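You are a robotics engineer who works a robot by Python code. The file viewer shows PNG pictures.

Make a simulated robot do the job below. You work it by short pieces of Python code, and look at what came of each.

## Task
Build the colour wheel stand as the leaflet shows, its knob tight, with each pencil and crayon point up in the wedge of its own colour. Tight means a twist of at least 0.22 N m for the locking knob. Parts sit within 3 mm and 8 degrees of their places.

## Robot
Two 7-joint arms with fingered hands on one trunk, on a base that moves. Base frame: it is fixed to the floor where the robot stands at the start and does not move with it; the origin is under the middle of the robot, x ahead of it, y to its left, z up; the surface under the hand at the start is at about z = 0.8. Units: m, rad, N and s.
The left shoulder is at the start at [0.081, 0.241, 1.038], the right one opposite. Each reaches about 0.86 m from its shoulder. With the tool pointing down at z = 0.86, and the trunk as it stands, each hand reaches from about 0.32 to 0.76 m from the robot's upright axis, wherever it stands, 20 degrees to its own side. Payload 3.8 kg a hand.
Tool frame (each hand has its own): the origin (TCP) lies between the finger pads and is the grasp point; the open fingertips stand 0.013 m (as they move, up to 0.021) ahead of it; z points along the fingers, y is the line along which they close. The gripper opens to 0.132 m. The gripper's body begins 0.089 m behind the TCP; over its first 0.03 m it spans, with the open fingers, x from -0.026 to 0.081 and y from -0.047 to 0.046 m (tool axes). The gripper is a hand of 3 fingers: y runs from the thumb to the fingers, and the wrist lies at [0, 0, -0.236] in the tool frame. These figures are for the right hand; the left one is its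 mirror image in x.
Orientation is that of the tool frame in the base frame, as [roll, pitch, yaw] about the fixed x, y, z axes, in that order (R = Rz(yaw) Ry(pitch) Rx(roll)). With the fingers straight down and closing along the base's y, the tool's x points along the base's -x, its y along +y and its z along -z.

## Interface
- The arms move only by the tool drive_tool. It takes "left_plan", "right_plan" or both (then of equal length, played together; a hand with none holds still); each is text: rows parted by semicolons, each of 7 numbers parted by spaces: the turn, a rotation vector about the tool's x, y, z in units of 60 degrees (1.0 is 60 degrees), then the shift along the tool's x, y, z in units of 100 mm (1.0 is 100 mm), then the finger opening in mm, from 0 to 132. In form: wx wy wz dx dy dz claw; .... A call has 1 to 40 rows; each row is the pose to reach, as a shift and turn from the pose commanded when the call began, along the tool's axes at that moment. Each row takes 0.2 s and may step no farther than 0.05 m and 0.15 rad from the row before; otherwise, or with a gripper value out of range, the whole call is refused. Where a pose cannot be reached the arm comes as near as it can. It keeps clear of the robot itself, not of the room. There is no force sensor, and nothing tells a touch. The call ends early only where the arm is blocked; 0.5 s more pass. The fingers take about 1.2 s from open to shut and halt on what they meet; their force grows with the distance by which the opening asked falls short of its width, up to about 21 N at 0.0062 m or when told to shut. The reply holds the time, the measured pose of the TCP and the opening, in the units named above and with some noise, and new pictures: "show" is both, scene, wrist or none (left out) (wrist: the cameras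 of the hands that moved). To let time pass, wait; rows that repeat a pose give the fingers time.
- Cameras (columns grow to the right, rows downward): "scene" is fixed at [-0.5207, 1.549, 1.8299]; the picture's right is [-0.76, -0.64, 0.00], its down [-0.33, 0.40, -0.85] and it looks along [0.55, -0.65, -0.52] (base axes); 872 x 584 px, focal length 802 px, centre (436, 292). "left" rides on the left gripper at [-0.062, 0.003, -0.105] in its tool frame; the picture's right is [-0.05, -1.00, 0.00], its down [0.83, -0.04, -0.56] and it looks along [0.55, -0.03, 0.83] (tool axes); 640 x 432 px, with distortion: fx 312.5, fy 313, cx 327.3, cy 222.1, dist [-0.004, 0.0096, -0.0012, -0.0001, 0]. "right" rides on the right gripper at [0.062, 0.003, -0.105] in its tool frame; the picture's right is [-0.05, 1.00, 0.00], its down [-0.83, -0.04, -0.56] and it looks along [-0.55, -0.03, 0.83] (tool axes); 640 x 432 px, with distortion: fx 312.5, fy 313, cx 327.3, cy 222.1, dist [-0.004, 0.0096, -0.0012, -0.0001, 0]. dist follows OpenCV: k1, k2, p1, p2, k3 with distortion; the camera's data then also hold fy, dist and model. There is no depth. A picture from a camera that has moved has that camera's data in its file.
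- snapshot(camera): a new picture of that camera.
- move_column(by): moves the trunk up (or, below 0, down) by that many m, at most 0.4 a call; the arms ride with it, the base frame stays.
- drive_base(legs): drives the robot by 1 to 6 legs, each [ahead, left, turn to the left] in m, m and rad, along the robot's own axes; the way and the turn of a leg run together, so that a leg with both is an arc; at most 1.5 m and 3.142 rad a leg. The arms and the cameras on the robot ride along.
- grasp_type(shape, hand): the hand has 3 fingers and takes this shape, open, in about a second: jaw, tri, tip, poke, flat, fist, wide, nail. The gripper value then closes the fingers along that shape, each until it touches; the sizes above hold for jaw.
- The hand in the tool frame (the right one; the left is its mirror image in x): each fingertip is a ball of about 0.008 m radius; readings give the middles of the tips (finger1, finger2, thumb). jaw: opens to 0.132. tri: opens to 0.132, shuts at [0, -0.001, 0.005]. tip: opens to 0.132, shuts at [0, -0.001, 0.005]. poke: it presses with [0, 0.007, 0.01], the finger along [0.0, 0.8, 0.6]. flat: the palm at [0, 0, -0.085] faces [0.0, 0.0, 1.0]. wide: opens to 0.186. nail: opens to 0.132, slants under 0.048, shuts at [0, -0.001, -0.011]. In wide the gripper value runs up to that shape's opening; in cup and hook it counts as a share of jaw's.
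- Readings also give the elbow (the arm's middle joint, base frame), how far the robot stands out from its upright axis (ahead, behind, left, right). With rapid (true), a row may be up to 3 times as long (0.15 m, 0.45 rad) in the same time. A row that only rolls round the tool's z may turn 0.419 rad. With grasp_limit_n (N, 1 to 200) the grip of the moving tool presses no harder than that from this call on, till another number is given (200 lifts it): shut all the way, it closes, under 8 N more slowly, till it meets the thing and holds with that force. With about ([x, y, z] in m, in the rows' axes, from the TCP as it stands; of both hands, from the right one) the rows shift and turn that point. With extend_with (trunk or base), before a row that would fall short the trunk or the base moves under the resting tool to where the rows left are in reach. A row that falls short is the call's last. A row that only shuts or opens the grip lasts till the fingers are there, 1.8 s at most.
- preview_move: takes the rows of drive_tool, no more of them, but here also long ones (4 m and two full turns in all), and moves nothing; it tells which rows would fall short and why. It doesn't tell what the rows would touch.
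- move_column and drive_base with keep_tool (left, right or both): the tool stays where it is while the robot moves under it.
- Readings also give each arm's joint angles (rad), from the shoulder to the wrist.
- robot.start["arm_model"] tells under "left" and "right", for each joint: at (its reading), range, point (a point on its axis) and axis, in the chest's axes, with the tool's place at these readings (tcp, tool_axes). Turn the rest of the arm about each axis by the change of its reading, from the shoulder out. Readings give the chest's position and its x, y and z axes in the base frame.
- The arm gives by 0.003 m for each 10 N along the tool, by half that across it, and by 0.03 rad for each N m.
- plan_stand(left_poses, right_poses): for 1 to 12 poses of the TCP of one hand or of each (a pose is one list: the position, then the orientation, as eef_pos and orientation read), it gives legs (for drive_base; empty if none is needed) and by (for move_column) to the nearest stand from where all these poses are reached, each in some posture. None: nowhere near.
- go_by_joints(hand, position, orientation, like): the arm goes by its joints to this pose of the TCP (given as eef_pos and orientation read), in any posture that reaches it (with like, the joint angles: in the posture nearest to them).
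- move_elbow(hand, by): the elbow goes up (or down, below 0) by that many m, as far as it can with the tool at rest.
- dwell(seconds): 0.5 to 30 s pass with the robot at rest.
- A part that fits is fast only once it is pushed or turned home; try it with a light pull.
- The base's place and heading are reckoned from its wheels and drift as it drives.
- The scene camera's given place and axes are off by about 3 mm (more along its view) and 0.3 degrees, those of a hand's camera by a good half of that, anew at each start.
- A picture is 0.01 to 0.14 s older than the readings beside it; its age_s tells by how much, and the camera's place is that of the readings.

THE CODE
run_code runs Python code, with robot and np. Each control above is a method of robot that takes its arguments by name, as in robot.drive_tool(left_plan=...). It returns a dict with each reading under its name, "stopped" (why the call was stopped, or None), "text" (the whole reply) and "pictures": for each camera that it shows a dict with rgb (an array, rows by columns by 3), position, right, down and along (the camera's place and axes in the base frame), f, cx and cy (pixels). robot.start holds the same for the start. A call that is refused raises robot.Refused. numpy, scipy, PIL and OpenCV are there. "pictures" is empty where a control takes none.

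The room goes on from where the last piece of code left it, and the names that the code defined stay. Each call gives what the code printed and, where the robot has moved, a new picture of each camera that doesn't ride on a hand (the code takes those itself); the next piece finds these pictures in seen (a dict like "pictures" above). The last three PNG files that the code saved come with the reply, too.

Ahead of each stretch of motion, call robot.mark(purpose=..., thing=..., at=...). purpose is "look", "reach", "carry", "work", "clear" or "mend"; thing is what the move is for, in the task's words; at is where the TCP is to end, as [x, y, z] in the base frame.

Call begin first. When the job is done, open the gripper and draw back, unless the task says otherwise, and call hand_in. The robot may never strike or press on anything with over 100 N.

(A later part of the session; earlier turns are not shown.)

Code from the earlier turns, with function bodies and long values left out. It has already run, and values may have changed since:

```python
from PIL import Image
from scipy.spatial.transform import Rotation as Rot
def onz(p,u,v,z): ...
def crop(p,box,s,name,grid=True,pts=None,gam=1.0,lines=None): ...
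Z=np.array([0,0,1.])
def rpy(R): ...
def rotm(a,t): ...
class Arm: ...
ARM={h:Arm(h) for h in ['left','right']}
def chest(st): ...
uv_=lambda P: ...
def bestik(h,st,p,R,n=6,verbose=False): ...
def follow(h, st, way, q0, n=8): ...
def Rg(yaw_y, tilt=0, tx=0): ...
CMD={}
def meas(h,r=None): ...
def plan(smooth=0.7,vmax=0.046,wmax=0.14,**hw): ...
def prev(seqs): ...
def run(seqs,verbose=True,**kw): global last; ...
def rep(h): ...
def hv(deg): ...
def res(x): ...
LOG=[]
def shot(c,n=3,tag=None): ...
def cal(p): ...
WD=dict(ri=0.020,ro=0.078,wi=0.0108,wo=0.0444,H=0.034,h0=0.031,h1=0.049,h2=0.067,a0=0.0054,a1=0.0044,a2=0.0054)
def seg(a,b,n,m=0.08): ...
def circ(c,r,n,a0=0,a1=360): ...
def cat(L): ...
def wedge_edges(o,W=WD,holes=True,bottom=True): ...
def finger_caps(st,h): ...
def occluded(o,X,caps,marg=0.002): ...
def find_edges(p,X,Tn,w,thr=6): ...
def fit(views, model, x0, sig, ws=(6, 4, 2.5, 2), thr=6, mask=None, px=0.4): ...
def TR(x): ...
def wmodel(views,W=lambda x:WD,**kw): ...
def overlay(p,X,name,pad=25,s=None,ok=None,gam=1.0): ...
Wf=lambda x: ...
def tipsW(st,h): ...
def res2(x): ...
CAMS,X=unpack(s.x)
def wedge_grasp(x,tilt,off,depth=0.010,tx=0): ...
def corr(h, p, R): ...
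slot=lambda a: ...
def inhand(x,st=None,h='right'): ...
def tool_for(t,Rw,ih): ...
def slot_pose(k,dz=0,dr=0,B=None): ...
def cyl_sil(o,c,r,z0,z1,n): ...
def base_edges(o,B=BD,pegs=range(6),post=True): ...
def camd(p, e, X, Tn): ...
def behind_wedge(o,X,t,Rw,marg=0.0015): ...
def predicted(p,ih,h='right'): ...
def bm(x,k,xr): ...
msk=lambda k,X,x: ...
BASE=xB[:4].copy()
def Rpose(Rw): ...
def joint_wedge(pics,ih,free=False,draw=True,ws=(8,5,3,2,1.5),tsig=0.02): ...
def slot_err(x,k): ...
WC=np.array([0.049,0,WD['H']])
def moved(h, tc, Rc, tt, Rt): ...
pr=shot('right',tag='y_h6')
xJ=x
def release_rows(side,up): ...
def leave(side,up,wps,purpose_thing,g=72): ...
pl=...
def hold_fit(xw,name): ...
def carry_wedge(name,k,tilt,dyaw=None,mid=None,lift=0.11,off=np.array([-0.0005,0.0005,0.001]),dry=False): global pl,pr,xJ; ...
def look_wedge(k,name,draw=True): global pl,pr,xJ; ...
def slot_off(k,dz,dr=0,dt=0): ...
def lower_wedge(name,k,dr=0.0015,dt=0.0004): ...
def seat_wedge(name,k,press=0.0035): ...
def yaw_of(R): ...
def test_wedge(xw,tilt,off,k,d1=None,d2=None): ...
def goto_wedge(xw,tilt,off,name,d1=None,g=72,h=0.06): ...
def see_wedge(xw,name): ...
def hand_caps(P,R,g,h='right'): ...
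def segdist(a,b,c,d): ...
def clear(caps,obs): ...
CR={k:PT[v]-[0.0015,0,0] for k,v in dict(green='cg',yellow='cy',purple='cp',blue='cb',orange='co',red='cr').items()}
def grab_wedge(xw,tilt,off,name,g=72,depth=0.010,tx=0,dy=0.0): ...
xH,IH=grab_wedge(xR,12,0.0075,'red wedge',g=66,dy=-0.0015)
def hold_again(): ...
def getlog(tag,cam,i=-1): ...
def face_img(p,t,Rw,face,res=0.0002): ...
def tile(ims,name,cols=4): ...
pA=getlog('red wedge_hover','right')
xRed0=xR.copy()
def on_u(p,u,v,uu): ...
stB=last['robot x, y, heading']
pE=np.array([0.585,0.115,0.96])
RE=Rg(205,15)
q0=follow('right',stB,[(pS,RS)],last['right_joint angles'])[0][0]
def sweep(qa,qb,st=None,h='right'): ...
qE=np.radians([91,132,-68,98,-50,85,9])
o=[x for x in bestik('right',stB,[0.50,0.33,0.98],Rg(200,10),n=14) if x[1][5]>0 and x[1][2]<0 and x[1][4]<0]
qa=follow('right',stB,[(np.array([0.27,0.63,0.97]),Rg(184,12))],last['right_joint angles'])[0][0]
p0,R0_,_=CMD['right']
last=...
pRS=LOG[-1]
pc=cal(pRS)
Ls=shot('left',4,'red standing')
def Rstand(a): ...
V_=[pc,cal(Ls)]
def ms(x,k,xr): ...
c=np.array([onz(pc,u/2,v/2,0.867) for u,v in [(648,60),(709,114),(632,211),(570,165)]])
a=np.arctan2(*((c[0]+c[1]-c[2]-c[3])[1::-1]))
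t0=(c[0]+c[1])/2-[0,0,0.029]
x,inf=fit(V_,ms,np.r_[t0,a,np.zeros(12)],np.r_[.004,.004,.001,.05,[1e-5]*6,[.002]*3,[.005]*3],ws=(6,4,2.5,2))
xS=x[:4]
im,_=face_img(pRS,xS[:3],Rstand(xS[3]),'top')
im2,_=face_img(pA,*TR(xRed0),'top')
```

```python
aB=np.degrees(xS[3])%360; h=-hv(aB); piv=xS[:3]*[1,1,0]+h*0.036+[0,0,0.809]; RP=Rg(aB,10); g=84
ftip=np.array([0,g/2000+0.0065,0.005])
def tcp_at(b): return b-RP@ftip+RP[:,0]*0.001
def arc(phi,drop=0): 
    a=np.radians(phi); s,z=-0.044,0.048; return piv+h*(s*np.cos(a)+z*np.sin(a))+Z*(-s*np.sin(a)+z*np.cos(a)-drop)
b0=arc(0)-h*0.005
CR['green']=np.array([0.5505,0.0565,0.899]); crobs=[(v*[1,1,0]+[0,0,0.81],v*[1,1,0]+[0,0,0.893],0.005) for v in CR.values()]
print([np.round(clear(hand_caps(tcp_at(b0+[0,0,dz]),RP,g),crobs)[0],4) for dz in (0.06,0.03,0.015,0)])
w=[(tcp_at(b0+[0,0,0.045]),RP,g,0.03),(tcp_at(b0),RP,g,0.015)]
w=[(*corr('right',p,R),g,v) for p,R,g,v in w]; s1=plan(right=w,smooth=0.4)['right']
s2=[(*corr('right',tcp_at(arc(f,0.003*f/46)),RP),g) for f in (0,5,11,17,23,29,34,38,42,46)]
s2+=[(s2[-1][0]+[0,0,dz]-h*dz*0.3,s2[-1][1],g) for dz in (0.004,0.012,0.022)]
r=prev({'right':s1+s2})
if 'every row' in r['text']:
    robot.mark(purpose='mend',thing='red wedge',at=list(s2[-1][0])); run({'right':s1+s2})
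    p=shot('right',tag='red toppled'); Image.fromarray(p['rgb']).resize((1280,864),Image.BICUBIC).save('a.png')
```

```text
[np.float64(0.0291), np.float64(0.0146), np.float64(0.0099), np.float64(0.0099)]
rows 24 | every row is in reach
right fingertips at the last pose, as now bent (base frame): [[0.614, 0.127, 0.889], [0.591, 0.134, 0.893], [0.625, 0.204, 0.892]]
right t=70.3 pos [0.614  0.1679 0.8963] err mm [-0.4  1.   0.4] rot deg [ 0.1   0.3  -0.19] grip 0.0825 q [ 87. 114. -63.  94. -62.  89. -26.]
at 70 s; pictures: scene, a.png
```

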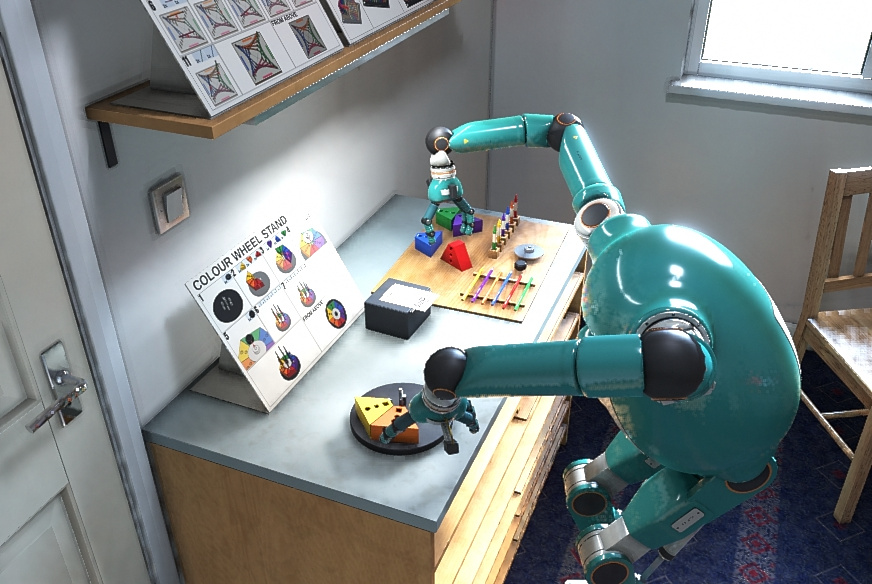

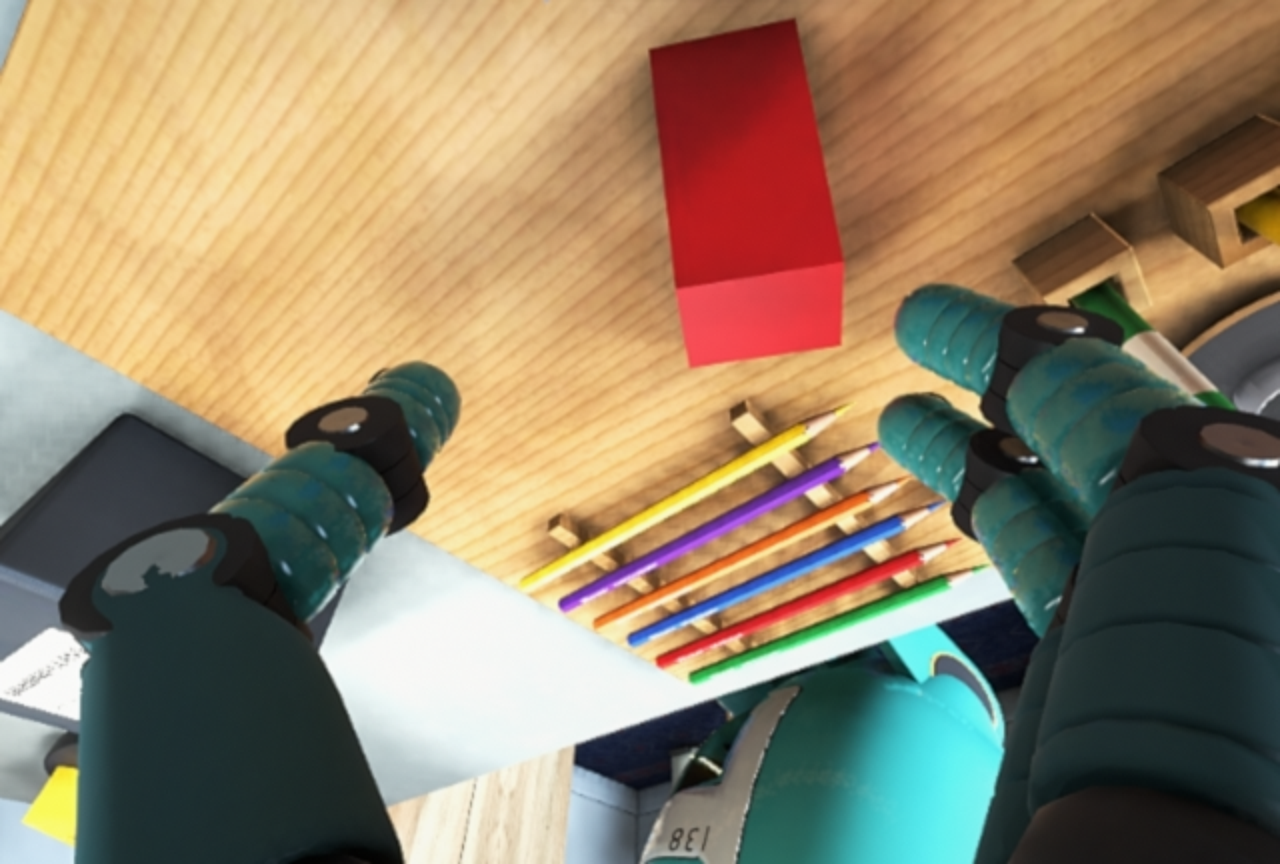

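```python
pRS=LOG[-1]; pc=cal(pRS); Ls=shot('left',4,'red standing2'); V_=[pc,cal(Ls)]
c=np.array([onz(pc,u/2,v/2,0.867) for u,v in [(843,261),(842,345),(690,366),(677,289)]]); print(c)
a=np.arctan2(*((c[0]+c[1]-c[2]-c[3])[1::-1])); t0=(c[0]+c[1])/2-[0,0,0.029]
x,inf=fit(V_,ms,np.r_[t0,a,np.zeros(12)],np.r_[.004,.004,.001,.05,[1e-5]*6,[.002]*3,[.005]*3],ws=(6,4,2.5,2)); print(x[:3],np.degrees(x[3]),inf['rms'],inf['med']); xS=x[:4]
overlay(pc,ms(x,0,x)[0],'a.png',ok=inf['M'][0][2],pad=15)
aB=np.degrees(xS[3])%360; h=-hv(aB); piv=xS[:3]*[1,1,0]+h*0.036+[0,0,0.809]
RP=Rg(aB,0); pP=piv-h*0.018+[0,0,0.058-0.011+0.005]
ax=np.cross(Z,h)
def tilted(phi): Rr=rotm(ax,np.radians(phi)); return piv+Rr@(pP-piv)+[0,0,0.0007*min(1,phi/8)],Rr@RP
s1=plan(right=[(*corr('right',pP+[0,0,0.025],RP),56,0.02),(*corr('right',pP,RP),52,0.012)],smooth=0.3)['right']
s2=[(*corr('right',*tilted(f)),0) for f in (0,3,8,14,20,26,32,38,43,47)]
pe,Re,_=s2[-1]; s3=[(pe-Re[:,2]*d,Re,44) for d in (0.004,0.012,0.022,0.034,0.05)]
prev({'right':s1+s2+s3});
```

```text
[[0.6137 0.1264 0.867 ]
 [0.592  0.1298 0.867 ]
 [0.5987 0.1653 0.867 ]
 [0.6197 0.1616 0.867 ]]
[0.6034 0.1284 0.8386] -100.28270971062595 0.59 0.14
rows 20 | every row is in reach
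right fingertips at the last pose, as now bent (base frame): [[0.626, 0.185, 0.925], [0.602, 0.189, 0.925], [0.627, 0.256, 0.852]]
at 70 s; pictures: scene, a.png
```

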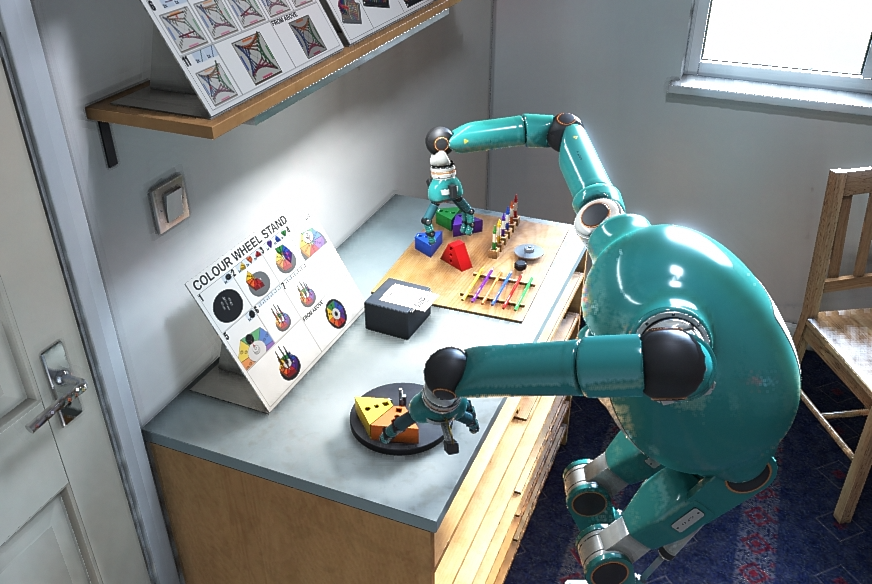

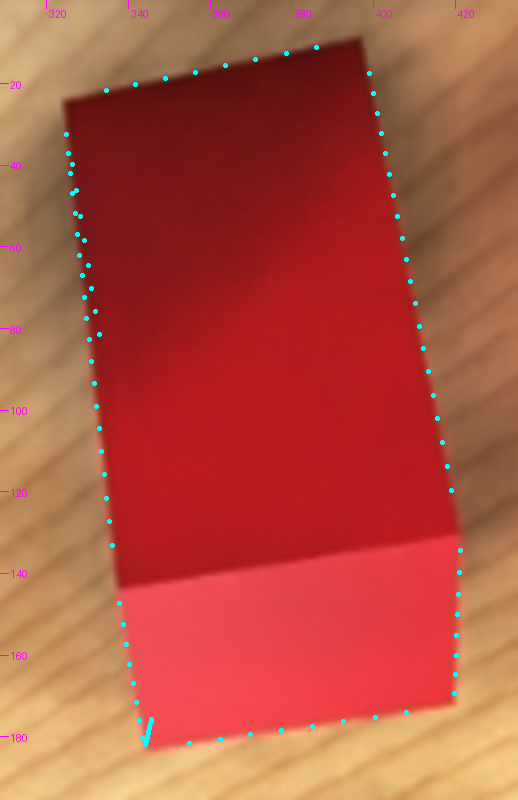

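```python
pP=piv-h*0.018+RP[:,0]*0.010+[0,0,0.058-0.027+0.005]
s1=plan(right=[(*corr('right',pP+[0,0,0.04],RP),56,0.02),(*corr('right',pP,RP),52,0.014)],smooth=0.3)['right']; s1+=[(s1[-1][0],s1[-1][1],0)]
s2=[(*corr('right',*tilted(f)),0) for f in (3,8,14,20,26,32,38,44,48)]
r=prev({'right':s1+s2})
if 'every row' in r['text']:
    robot.mark(purpose='mend',thing='red wedge',at=list(s2[-1][0])); run({'right':s1},grasp_limit_n=9)
    if 0.030<last['right_grip_width']<0.038:
        run({'right':s2})
    p=shot('right',tag='red tilted'); Image.fromarray(p['rgb']).resize((1280,864),Image.BICUBIC).save('a.png')
```

```text
rows 16 | every row is in reach
right fingertips at the last pose, as now bent (base frame): [[0.628, 0.137, 0.881], [0.604, 0.141, 0.881], [0.628, 0.206, 0.806]]
right t=73.1 pos [0.6176 0.1438 0.8446] err mm [ 0.7  0.5 -0. ] rot deg [ 0.19 -0.01  0.07] grip 0.0319 q [ 82. 120. -68. 105. -71.  72. -30.]
right t=75.4 pos [0.6231 0.1763 0.8475] err mm [0.4 0.8 0.7] rot deg [-0.21 -0.17 -0.05] grip 0.031 q [ 114.   83. -102.   85.  -88.  115.  -14.]
at 75 s; pictures: scene, a.png
```

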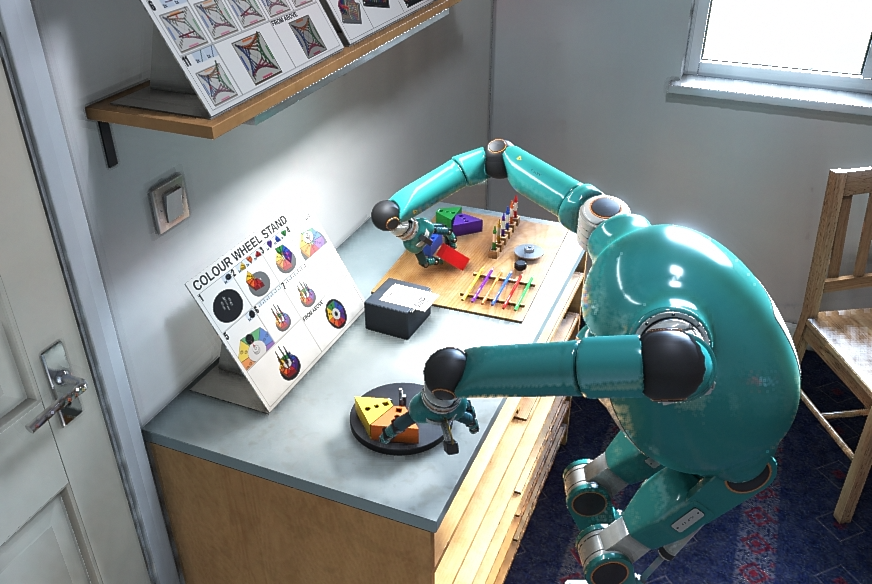

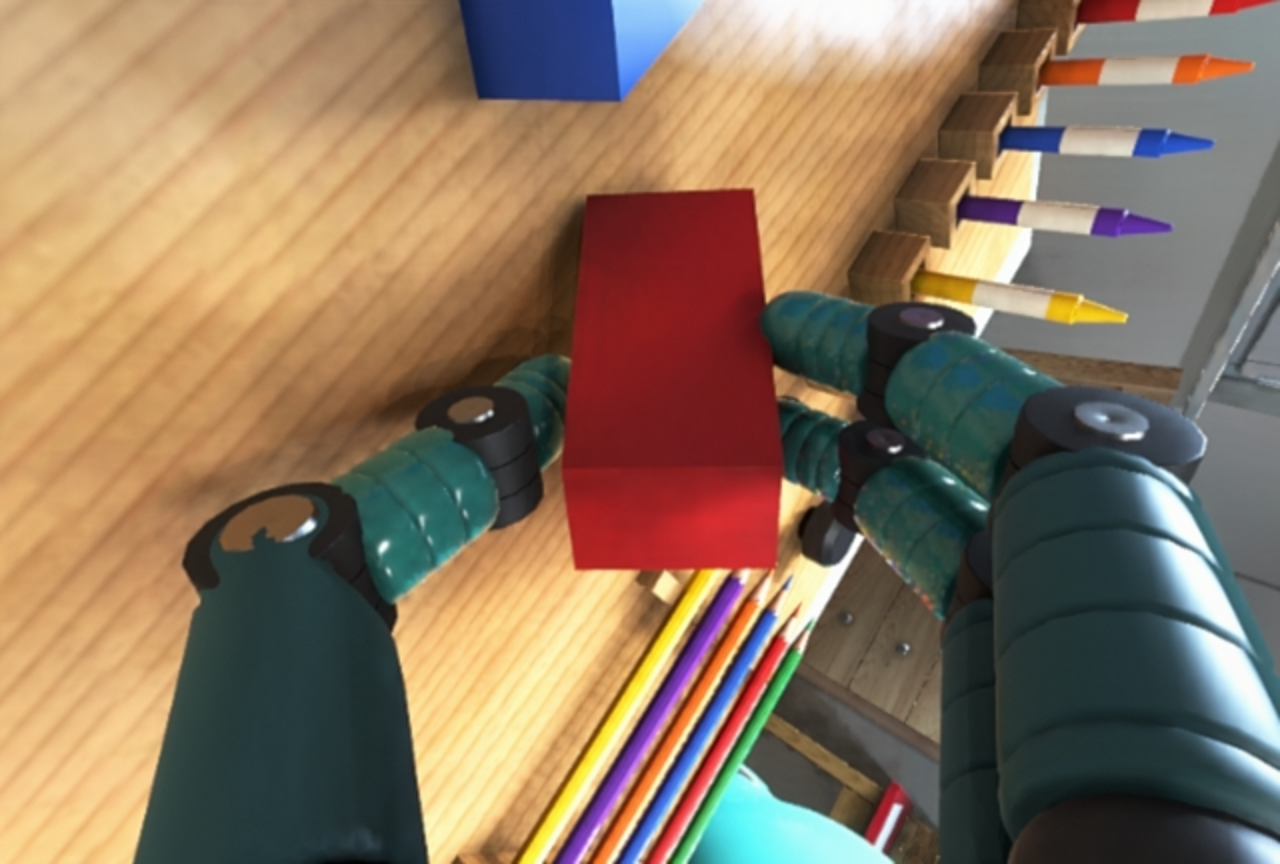

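```python
pe,Re,_=CMD['right']
s3=[(pe,Re,36),(pe+Re[:,1]*0.002,Re,42)]+[(pe-Re[:,2]*d+Re[:,1]*y,Re,44) for d,y in ((0.006,0.003),(0.014,0.001),(0.022,-0.002),(0.029,-0.005),(0.035,-0.007),(0.042,-0.007),(0.05,-0.005))]
xR=np.r_[(piv+h*0.029)[:2],0.8448,np.radians(aB),0,0]
pG,RG=wedge_grasp(xR,20,0.004,0.014); keep=CMD['right']; CMD['right']=list(s3[-1])
s4=plan(right=[(s3[-1][0]+[0,-0.005,0.03],Rg(aB,5,-35),56),(pG+[0,0,0.065],RG,72)],smooth=0.5)['right']; CMD['right']=keep
r=prev({'right':s3+s4})
if 'every row' in r['text']:
    robot.mark(purpose='mend',thing='red wedge',at=list(pG+[0,0,0.065])); run({'right':s3+s4})
    p=shot('right',tag='red laid'); Image.fromarray(p['rgb']).resize((1280,864),Image.BICUBIC).save('a.png')
```

```text
rows 18 | every row is in reach
right fingertips at the last pose, as now bent (base frame): [[0.625, 0.164, 0.892], [0.604, 0.171, 0.9], [0.623, 0.214, 0.897]]
right t=79.5 pos [0.6204 0.1908 0.9018] err mm [-0.1  0.2  1.3] rot deg [ 0.01 -0.12  0.02] grip 0.071 q [ 130.  105. -107.   81.  -58.   97.  -37.]
at 79 s; pictures: scene, a.png
```

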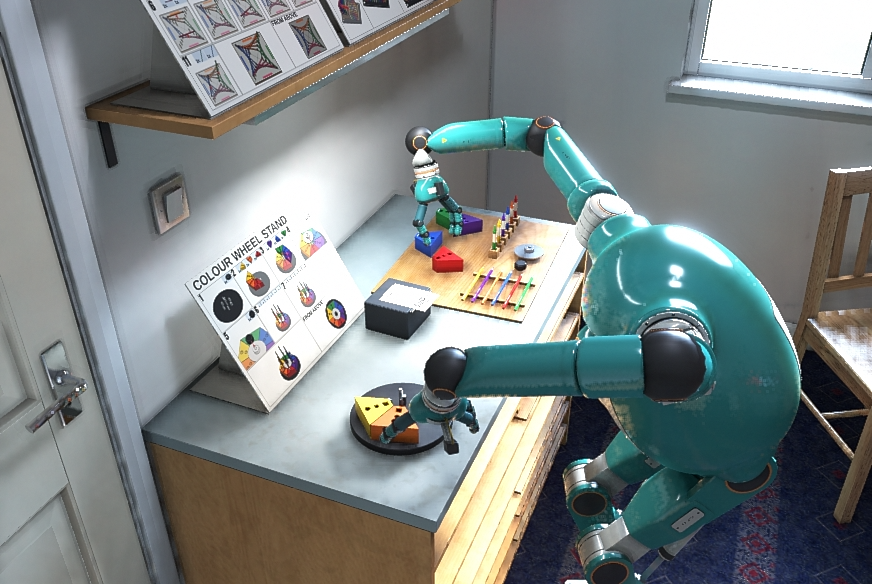

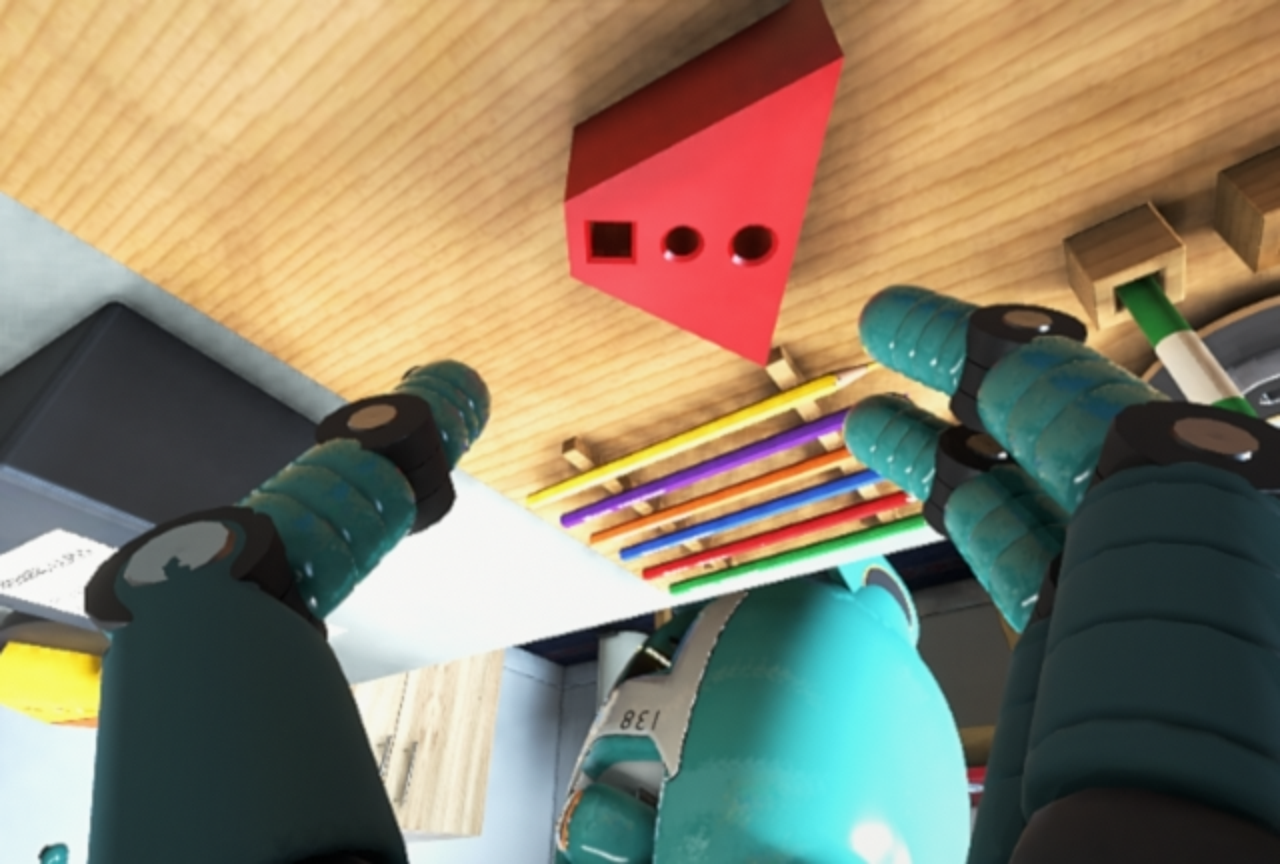

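```python
p=LOG[-1]; V_=[cal(p)]; m=wmodel(V_)
a_,b_=onz(V_[0],305.5,121,0.8448),onz(V_[0],376,122,0.8448); x0=np.r_[(a_+b_)/2,np.arctan2(*(b_-a_)[1::-1]),0,0]
xR,inf=fit(V_,m,x0,[.005,.005,.002,.05,1e-5,1e-5],ws=(8,4,2.5,2)); print(xR[:3],np.degrees(xR[3]),inf['n'],inf['rms'],inf['med'])
def grab_wedge(xw,tilt,off,name,g=72,depth=0.013,tx=0,dy=0.0,force=15,purpose='reach'):
    pG,RG=wedge_grasp(xw,tilt,off,depth,tx); pG=pG+RG[:,1]*(0.001+dy); pc_,Rc_=corr('right',pG,RG)
    s=plan(right=[(pc_+[0,0,0.042],Rc_,g,0.02),(pc_+[0,0,0.02],Rc_,g,0.02),(pc_,Rc_,g,0.015)],smooth=0.3)['right']
    robot.mark(purpose=purpose,thing=name,at=list(pG))
    run({'right':s+[(pc_,Rc_,0)]},grasp_limit_n=force); return hold_fit(xw,name)
def lift_check(name,purpose='carry',dxy=(0,0)):
    global IH,xH
    p0,R0_,_=CMD['right']; robot.mark(purpose=purpose,thing=name,at=list(p0+[0,0,0.04]))
    run({'right':[(p0+[dxy[0]*s/0.04,dxy[1]*s/0.04,s],R0_,0) for s in (0.003,0.009,0.018,0.03,0.04)]})
    P,R=meas('right'); t,Rw=P+R@IH[0],R@IH[1]; old=IH
    p=shot('right',tag=name+'_lift'); V_=[cal(p)]; m=wmodel(V_)
    x,inf=fit(V_,m,np.r_[t,Rpose(Rw)],[.003,.003,.003,.03,.03,.03],ws=(6,4,2.5,2)); IH=inhand(x); xH=x
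    print('shift in hand mm',((IH[0]-old[0])*1000).round(1),'deg',np.degrees(Rot.from_matrix(IH[1]@old[1].T).as_rotvec()).round(1),inf['rms'],inf['med'],last['right_fingertips'])
    overlay(V_[0],m(x,0,x)[0],'b.png',ok=inf['M'][0][2],pad=100)
    return last['right_grip_width']>0.048 and inf['med']<0.35
xH,IH=grab_wedge(xR,20,0.005,'red wedge',purpose='mend')
```

```text
[0.6149 0.1857 0.8442] -105.14381116382697 143 0.61 0.21
right t=82.2 pos [0.6195 0.184  0.8338] err mm [-1.4  2.  -0.8] rot deg [ 0.03 -0.19  0.25] grip 0.0525 q [ 122.  105. -110.   83.  -56.   85.  -37.]
[0.6129 0.1827 0.8452] [-105.6754   -0.1442    0.3359] 131 0.79 0.17
tips in wedge frame [[ 0.0813  0.016   0.0161]
 [ 0.0807 -0.0067  0.0246]
 [ 0.0114  0.0042  0.02  ]]
at 82 s; pictures: scene, a.png
```

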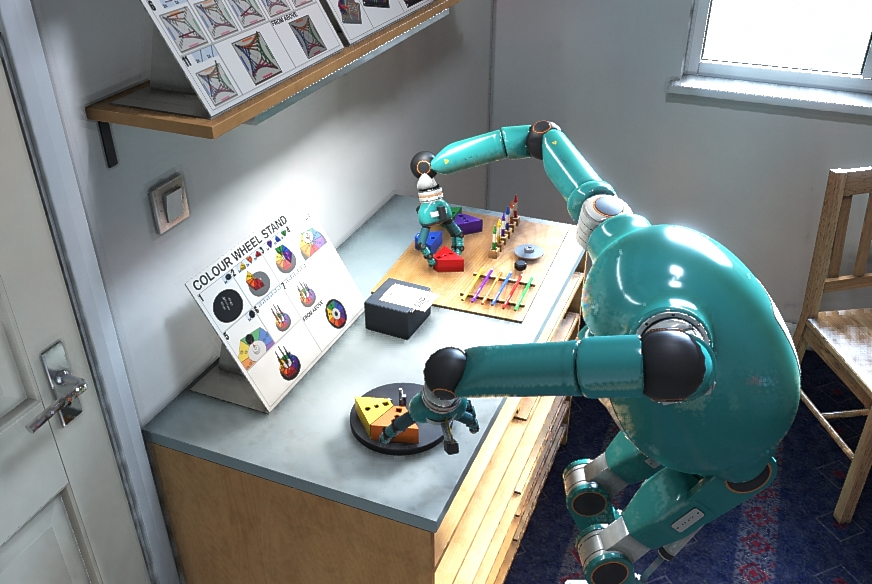

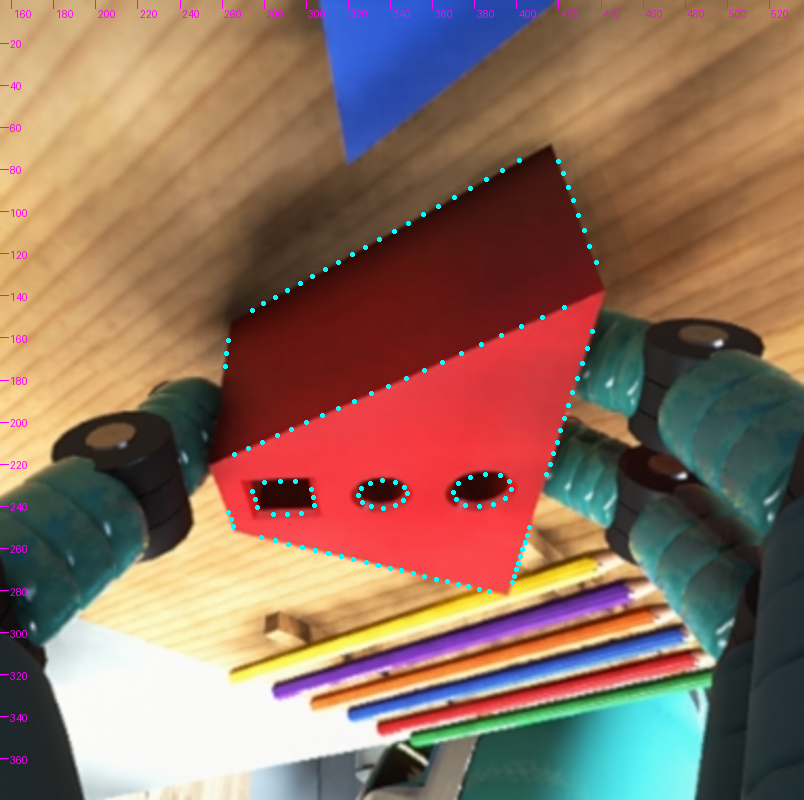

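```python
def carry_wedge(name,k,tilt,dyaw=None,mid=None,lift=0.075,off=np.array([-0.0005,0.0005,0.001]),dry=False,dr=0.005):
    pT,RT=tool_for(*slot_pose(k,0.046,dr),IH); pT=pT-off
    p0,R0_,_=CMD['right']; y0=yaw_of(R0_); y1=yaw_of(RT); d=(y1-y0+180)%360-180
    if dyaw is not None and np.sign(d)!=np.sign(dyaw): d+=360*np.sign(dyaw)
    a=p0+[0,0,lift]; b=pT+[0,0,0.045]; md=np.array(mid) if mid is not None else (a+b)/2*[1,1,0]+[0,0,0.975]
    w=[(a,rotm(Z,np.radians(d*0.03))@R0_,0,0.035),(md,rotm(Z,np.radians(d*0.5))@R0_,0),(b,RT,0),(pT,RT,0,0.025)]
    sq=plan(right=w,vmax=0.042); r=prev(sq)
    if 'every row' not in r['text'] or dry: return
    robot.mark(purpose='carry',thing=name,at=list(pT)); run(sq)
    if last['right_grip_width']>0.045: return look_wedge(k,name)
if lift_check('red wedge'): carry_wedge('red wedge',3,20)
```

```text
right t=83.7 pos [0.6211 0.1819 0.8745] err mm [ 0.2 -0.1 -0.1] rot deg [ 0.03 -0.19  0.25] grip 0.0525 q [ 125.  106. -106.   82.  -57.   92.  -35.]
shift in hand mm [-0.2 -1.3 -0.8] deg [-0.2  0.2  0.1] 0.85 0.26 [[0.012, 0.0339, 0.005], [-0.0124, 0.0345, 0.0046], [0.0002, -0.0347, 0.0046]]
rows 22 | every row is in reach
right fingertips at the last pose, as now bent (base frame): [[0.215, 0.66, 0.878], [0.213, 0.683, 0.886], [0.283, 0.677, 0.883]]
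right t=88.4 pos [0.2474 0.6732 0.8863] err mm [-1.   0.6 -0.2] rot deg [-0.01  0.23  0.03] grip 0.0524 q [ 150.   35. -108.  101.  -72.   46.  128.]
Traceback (most recent call last):
  File "code56", line 11, in carry_wedge
    if last['right_grip_width']>0.045: return look_wedge(k,name)
                                              ~~~~~~~~~~^^^^^^^^
  File "code37", line 16, in look_wedge
    xJ=joint_wedge([pr,pl],IH,draw=draw); return slot_err(xJ,k)
  File "code28", line 33, in joint_wedge
    for k in range(nv): overlay(views[k],m(x,k,x)[0],'abc'[k]+'.png',ok=inf['M'][k][2],pad=8,gam=0.8)
                        ~~~~~~~^^^^^^^^^^^^^^^^^^^^^^^^^^^^^^^^^^^^^^^^^^^^^^^^^^^^^^^^^^^^^^^^^^^^^^
  File "code22", line 88, in overlay
    crop(p,box,s,name,pts=uv if ok is None else uv[ok],gam=gam)
                                                ~~^^^^
IndexError: boolean index did not match indexed array along axis 0; size of axis is 487 but size of corresponding boolean axis is 486
at 88 s; pictures: scene, b.png, a.png
```

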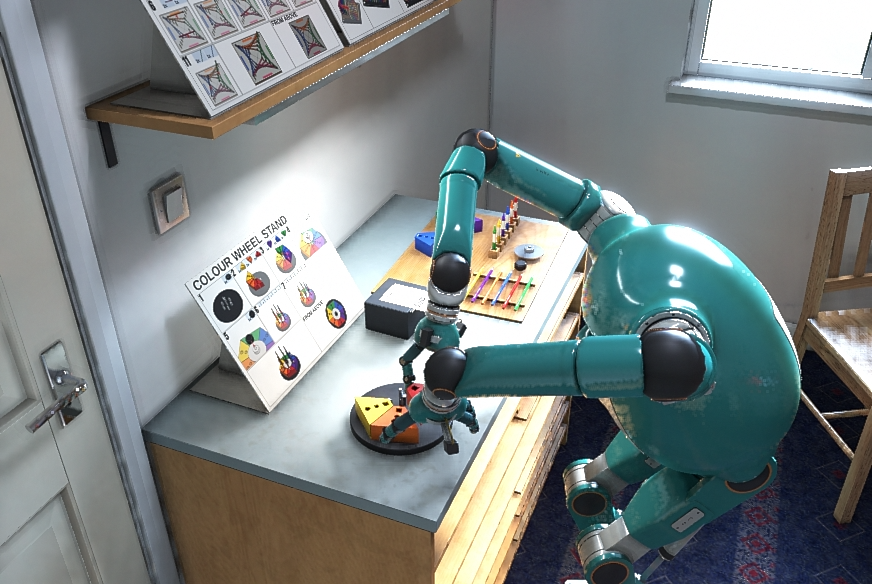

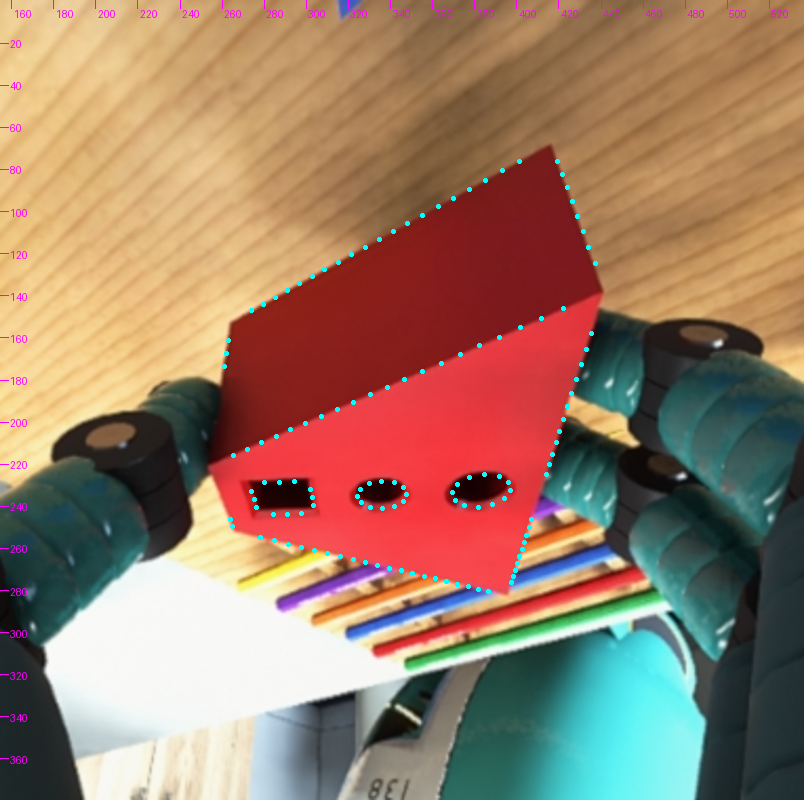

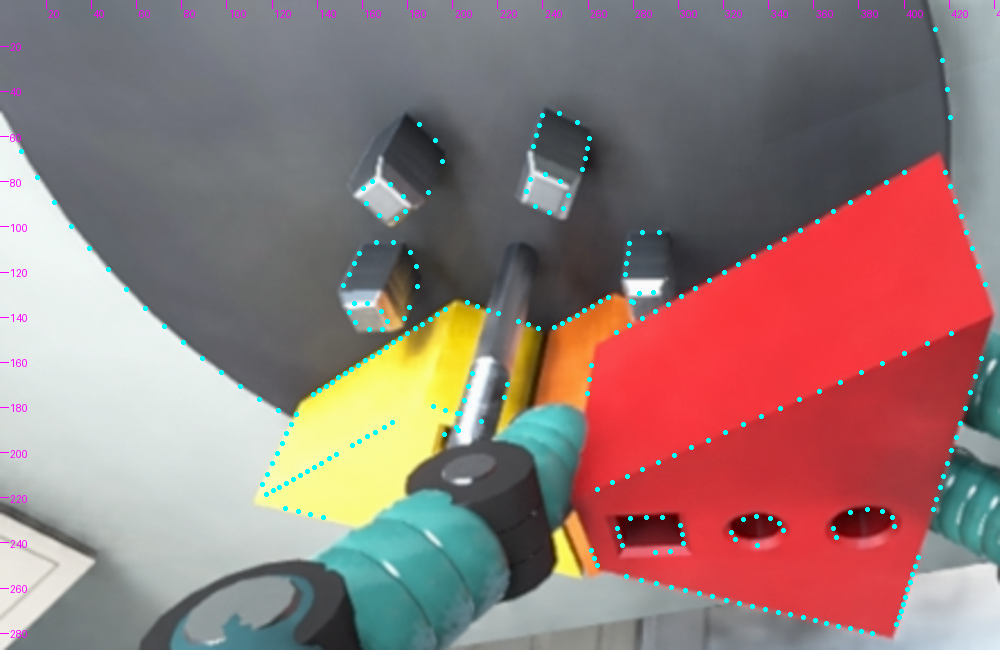

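```python
_overlay=overlay
def overlay(p,X,name,pad=25,s=None,ok=None,gam=1.0):
    if ok is not None and len(ok)!=len(X): ok=None
    _overlay(p,X,name,pad,s,ok,gam)
def slot_pose(k,dz=0,dr=0,B=None):
    B=BASE if B is None else B; a=B[3]+np.radians(60*k); Rw=rotm(Z,a); return B[:3]+Rw@np.array([0.049+dr,0,WD['H']+0.0005+dz]),Rw
def seat_wedge(name,k,press=0.003):
    p1,R1_=moved('right',*TR(xJ),*slot_pose(k,0.022)); p2,R2_=moved('right',*TR(xJ),*slot_pose(k,-press))
    robot.mark(purpose='work',thing=name,at=list(p2))
    run({'right':[(p1,R1_,0)]+[(p1+(p2-p1)*s,R2_,0) for s in (0.12,0.27,0.47,0.67,0.86,1)]})
    return look_wedge(k,name)
xJ=joint_wedge([pr,pl],IH,draw=False); e,w=slot_err(xJ,3)
if np.abs(e[:2]).max()<0.009 and np.abs(w).max()<0.04: lower_wedge('red wedge',3)
```

```text
fit 714 0.51 0.22 scale 0.0000 H 0.0360 
cam [[ 0.0024 -0.0004 -0.0001  0.0024 -0.0017  0.0055]
 [-0.0005 -0.0031  0.001  -0.002  -0.0002 -0.0061]]
hole-peg (radial,tang,z) mm [ 3.83  0.04 44.59] rot deg [ 0.15 -0.01  0.45]
right t=89.4 pos [0.2491 0.6734 0.8659] err mm [-1.6  0.9 -0.5] rot deg [-0.11  0.29 -0.13] grip 0.0524 q [ 149.   34. -110.  101.  -75.   44.  130.]
fit 649 0.52 0.21 scale 0.0000 H 0.0360 
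cam [[ 0.0011 -0.0017  0.0003  0.0015 -0.0002  0.005 ]
 [-0.0005 -0.0033  0.001  -0.0025 -0.0001 -0.0067]]
hole-peg (radial,tang,z) mm [ 1.51  0.33 24.  ] rot deg [ 0.35 -0.08 -0.13]
at 89 s; pictures: scene, a.png, b.png
```

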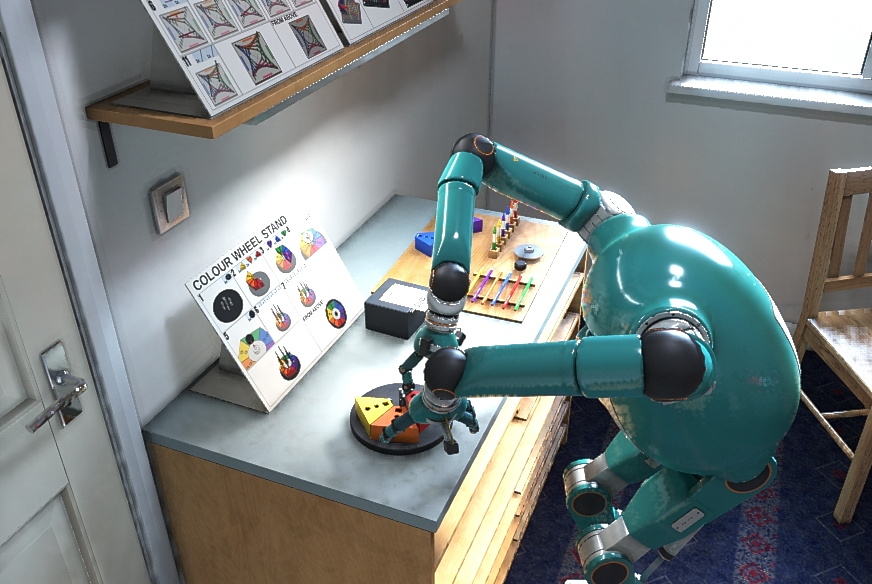

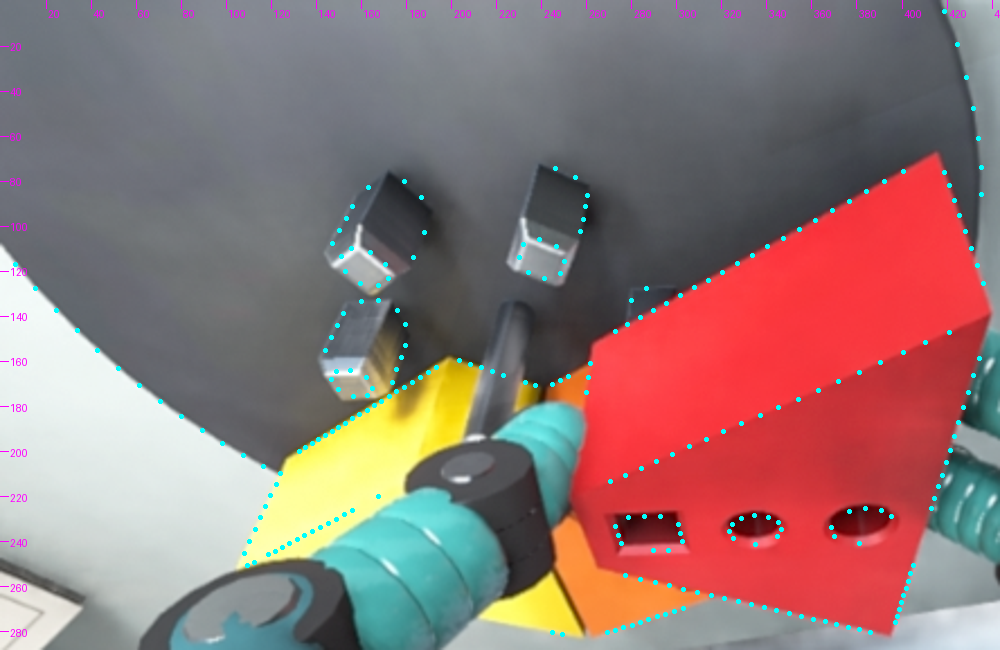

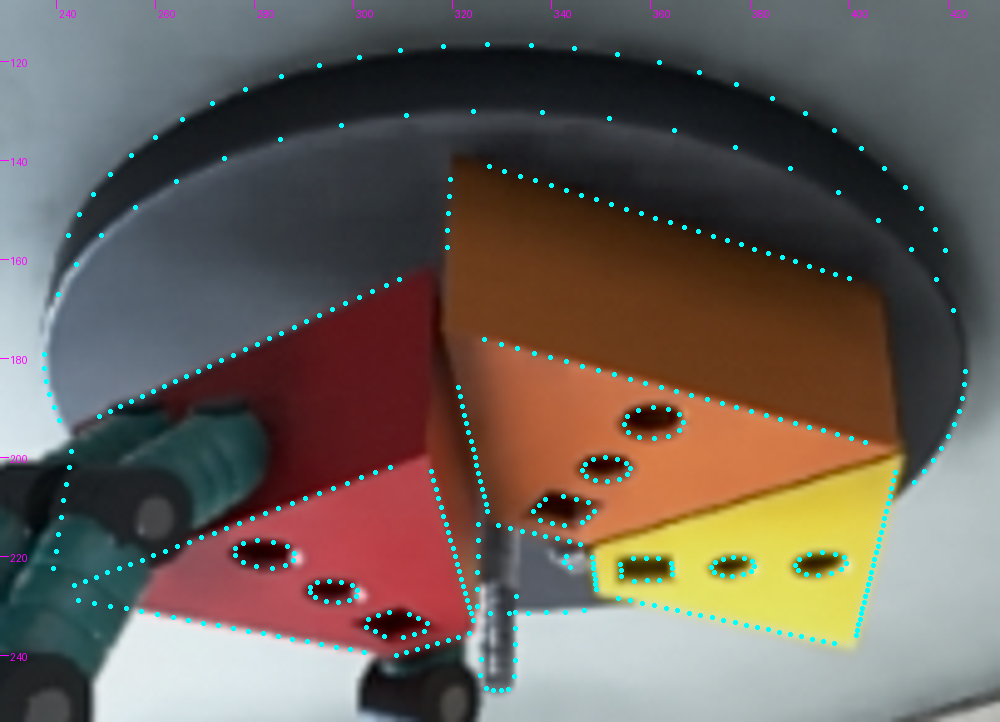

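```python
seat_wedge('red wedge',3)
```

```text
right t=91.0 pos [0.2512 0.6742 0.8416] err mm [-1.   1.5  2.2] rot deg [-0.04 -0.05 -0.19] grip 0.0524 q [ 147.   33. -112.  102.  -79.   41.  133.]
fit 638 0.54 0.22 scale 0.0000 H 0.0360 
cam [[ 0.0009  0.0005  0.0003  0.0031  0.0014  0.0093]
 [-0.0013 -0.0038  0.0011 -0.0036  0.0018 -0.0037]]
hole-peg (radial,tang,z) mm [-0.64  0.71  0.04] rot deg [-0.44  0.46 -0.07]
at 91 s; pictures: scene, a.png, b.png
```

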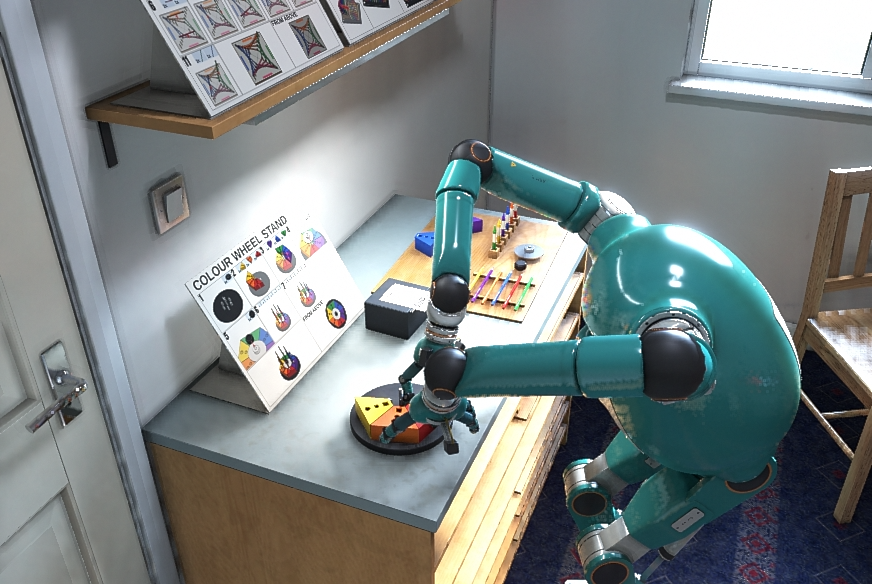

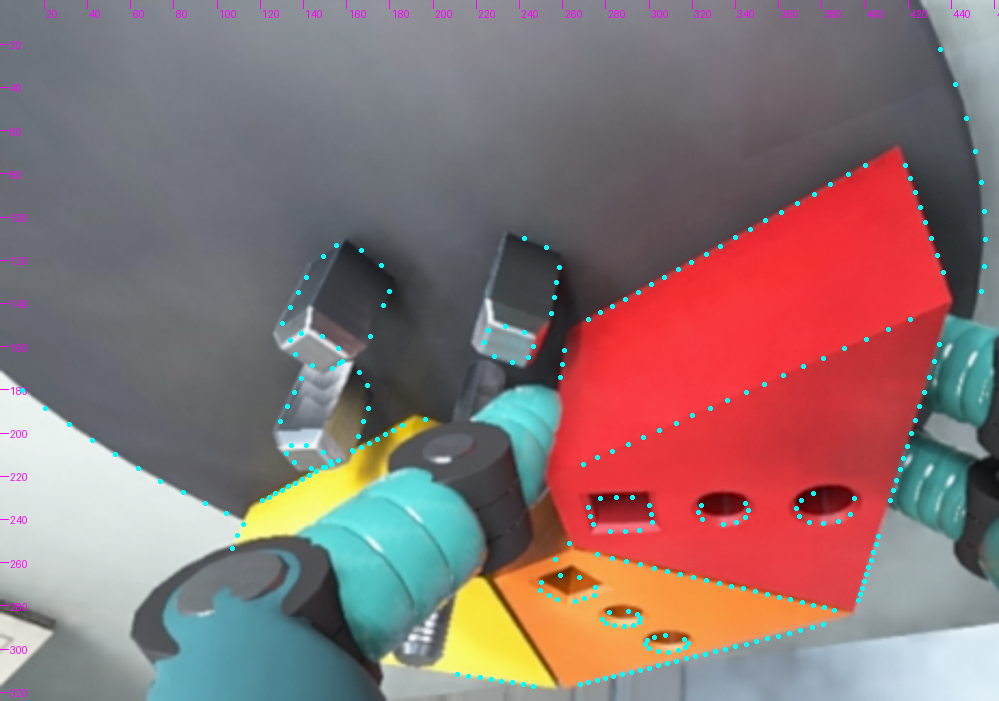

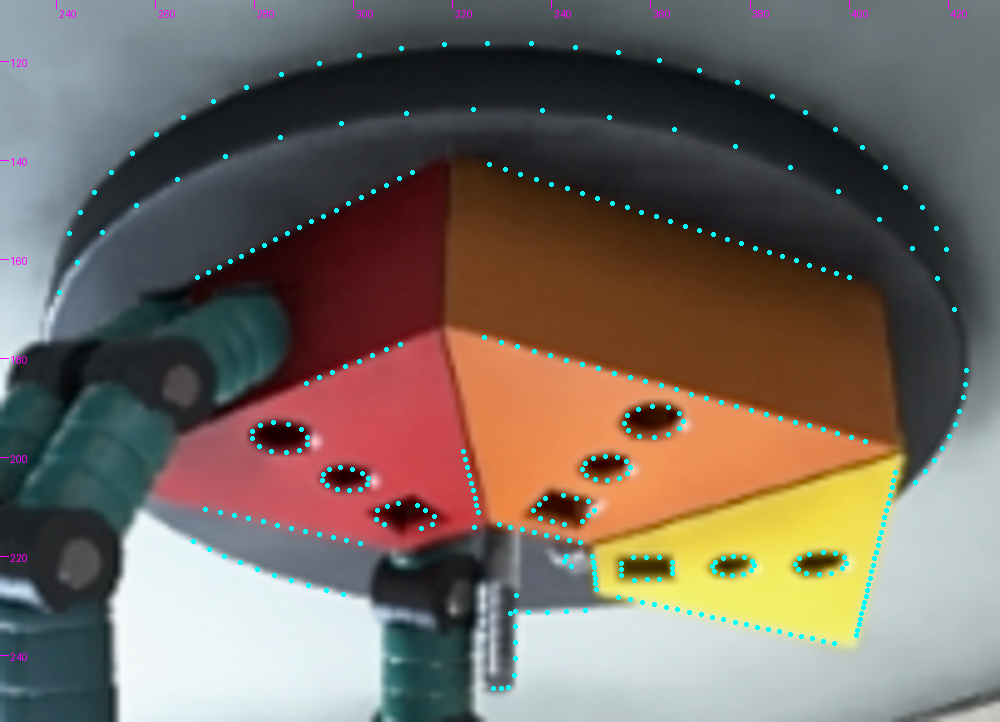

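```python
def fit_far(x0,pics=('R0','R1')):
    V_=[CAMS[k] for k in pics]; m=wmodel(V_)
    x,inf=fit(V_,m,x0,[.004,.004,.001,.05,1e-5,1e-5],ws=(4,2.5,2)); print(x[:3],np.degrees(x[3]),inf['rms'],inf['med']); x[0]-=0.003; x[2]=0.8448; return x
xP=fit_far([0.711,-0.0085,0.8445,np.radians(153),0,0],('R0',)); xG=fit_far([0.772,-0.0105,0.8445,np.radians(200),0,0],('R0',)); xBl=fit_far([0.7165,0.14,0.8445,np.radians(200),0,0])
r=test_wedge(xP,20,0.005,4)
if 'every row' in r['text']:
    leave(1,0.002,None,'red wedge'); PLACED=[1,2,3]
    xP=goto_wedge(xP,20,0.005,'purple wedge')
```

```text
[ 0.7104 -0.0076  0.846 ] 152.99860452278847 0.31 0.14
[ 0.7745 -0.009   0.8444] 200.8595671146687 0.53 0.1
[0.7169 0.1406 0.8453] 200.83789411817128 0.23 0.11
rows 46 | every row is in reach
right fingertips at the last pose, as now bent (base frame): [[0.278, 0.6, 0.84], [0.257, 0.61, 0.848], [0.298, 0.667, 0.845]]
rows 22 | every row is in reach
right fingertips at the last pose, as now bent (base frame): [[0.665, -0.004, 0.891], [0.675, 0.016, 0.899], [0.741, -0.03, 0.896]]
right t=97.7 pos [ 0.7008 -0.0115  0.9024] err mm [-2.9  1.7  2.9] rot deg [-0.07  0.13 -0.08] grip 0.071 q [ 145.  132. -113.   73.  -73.   84.   38.]
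[ 0.7082 -0.0096  0.8451] 153.20129377000967 141 0.72 0.19
at 98 s; pictures: scene, a.png, b.png
```

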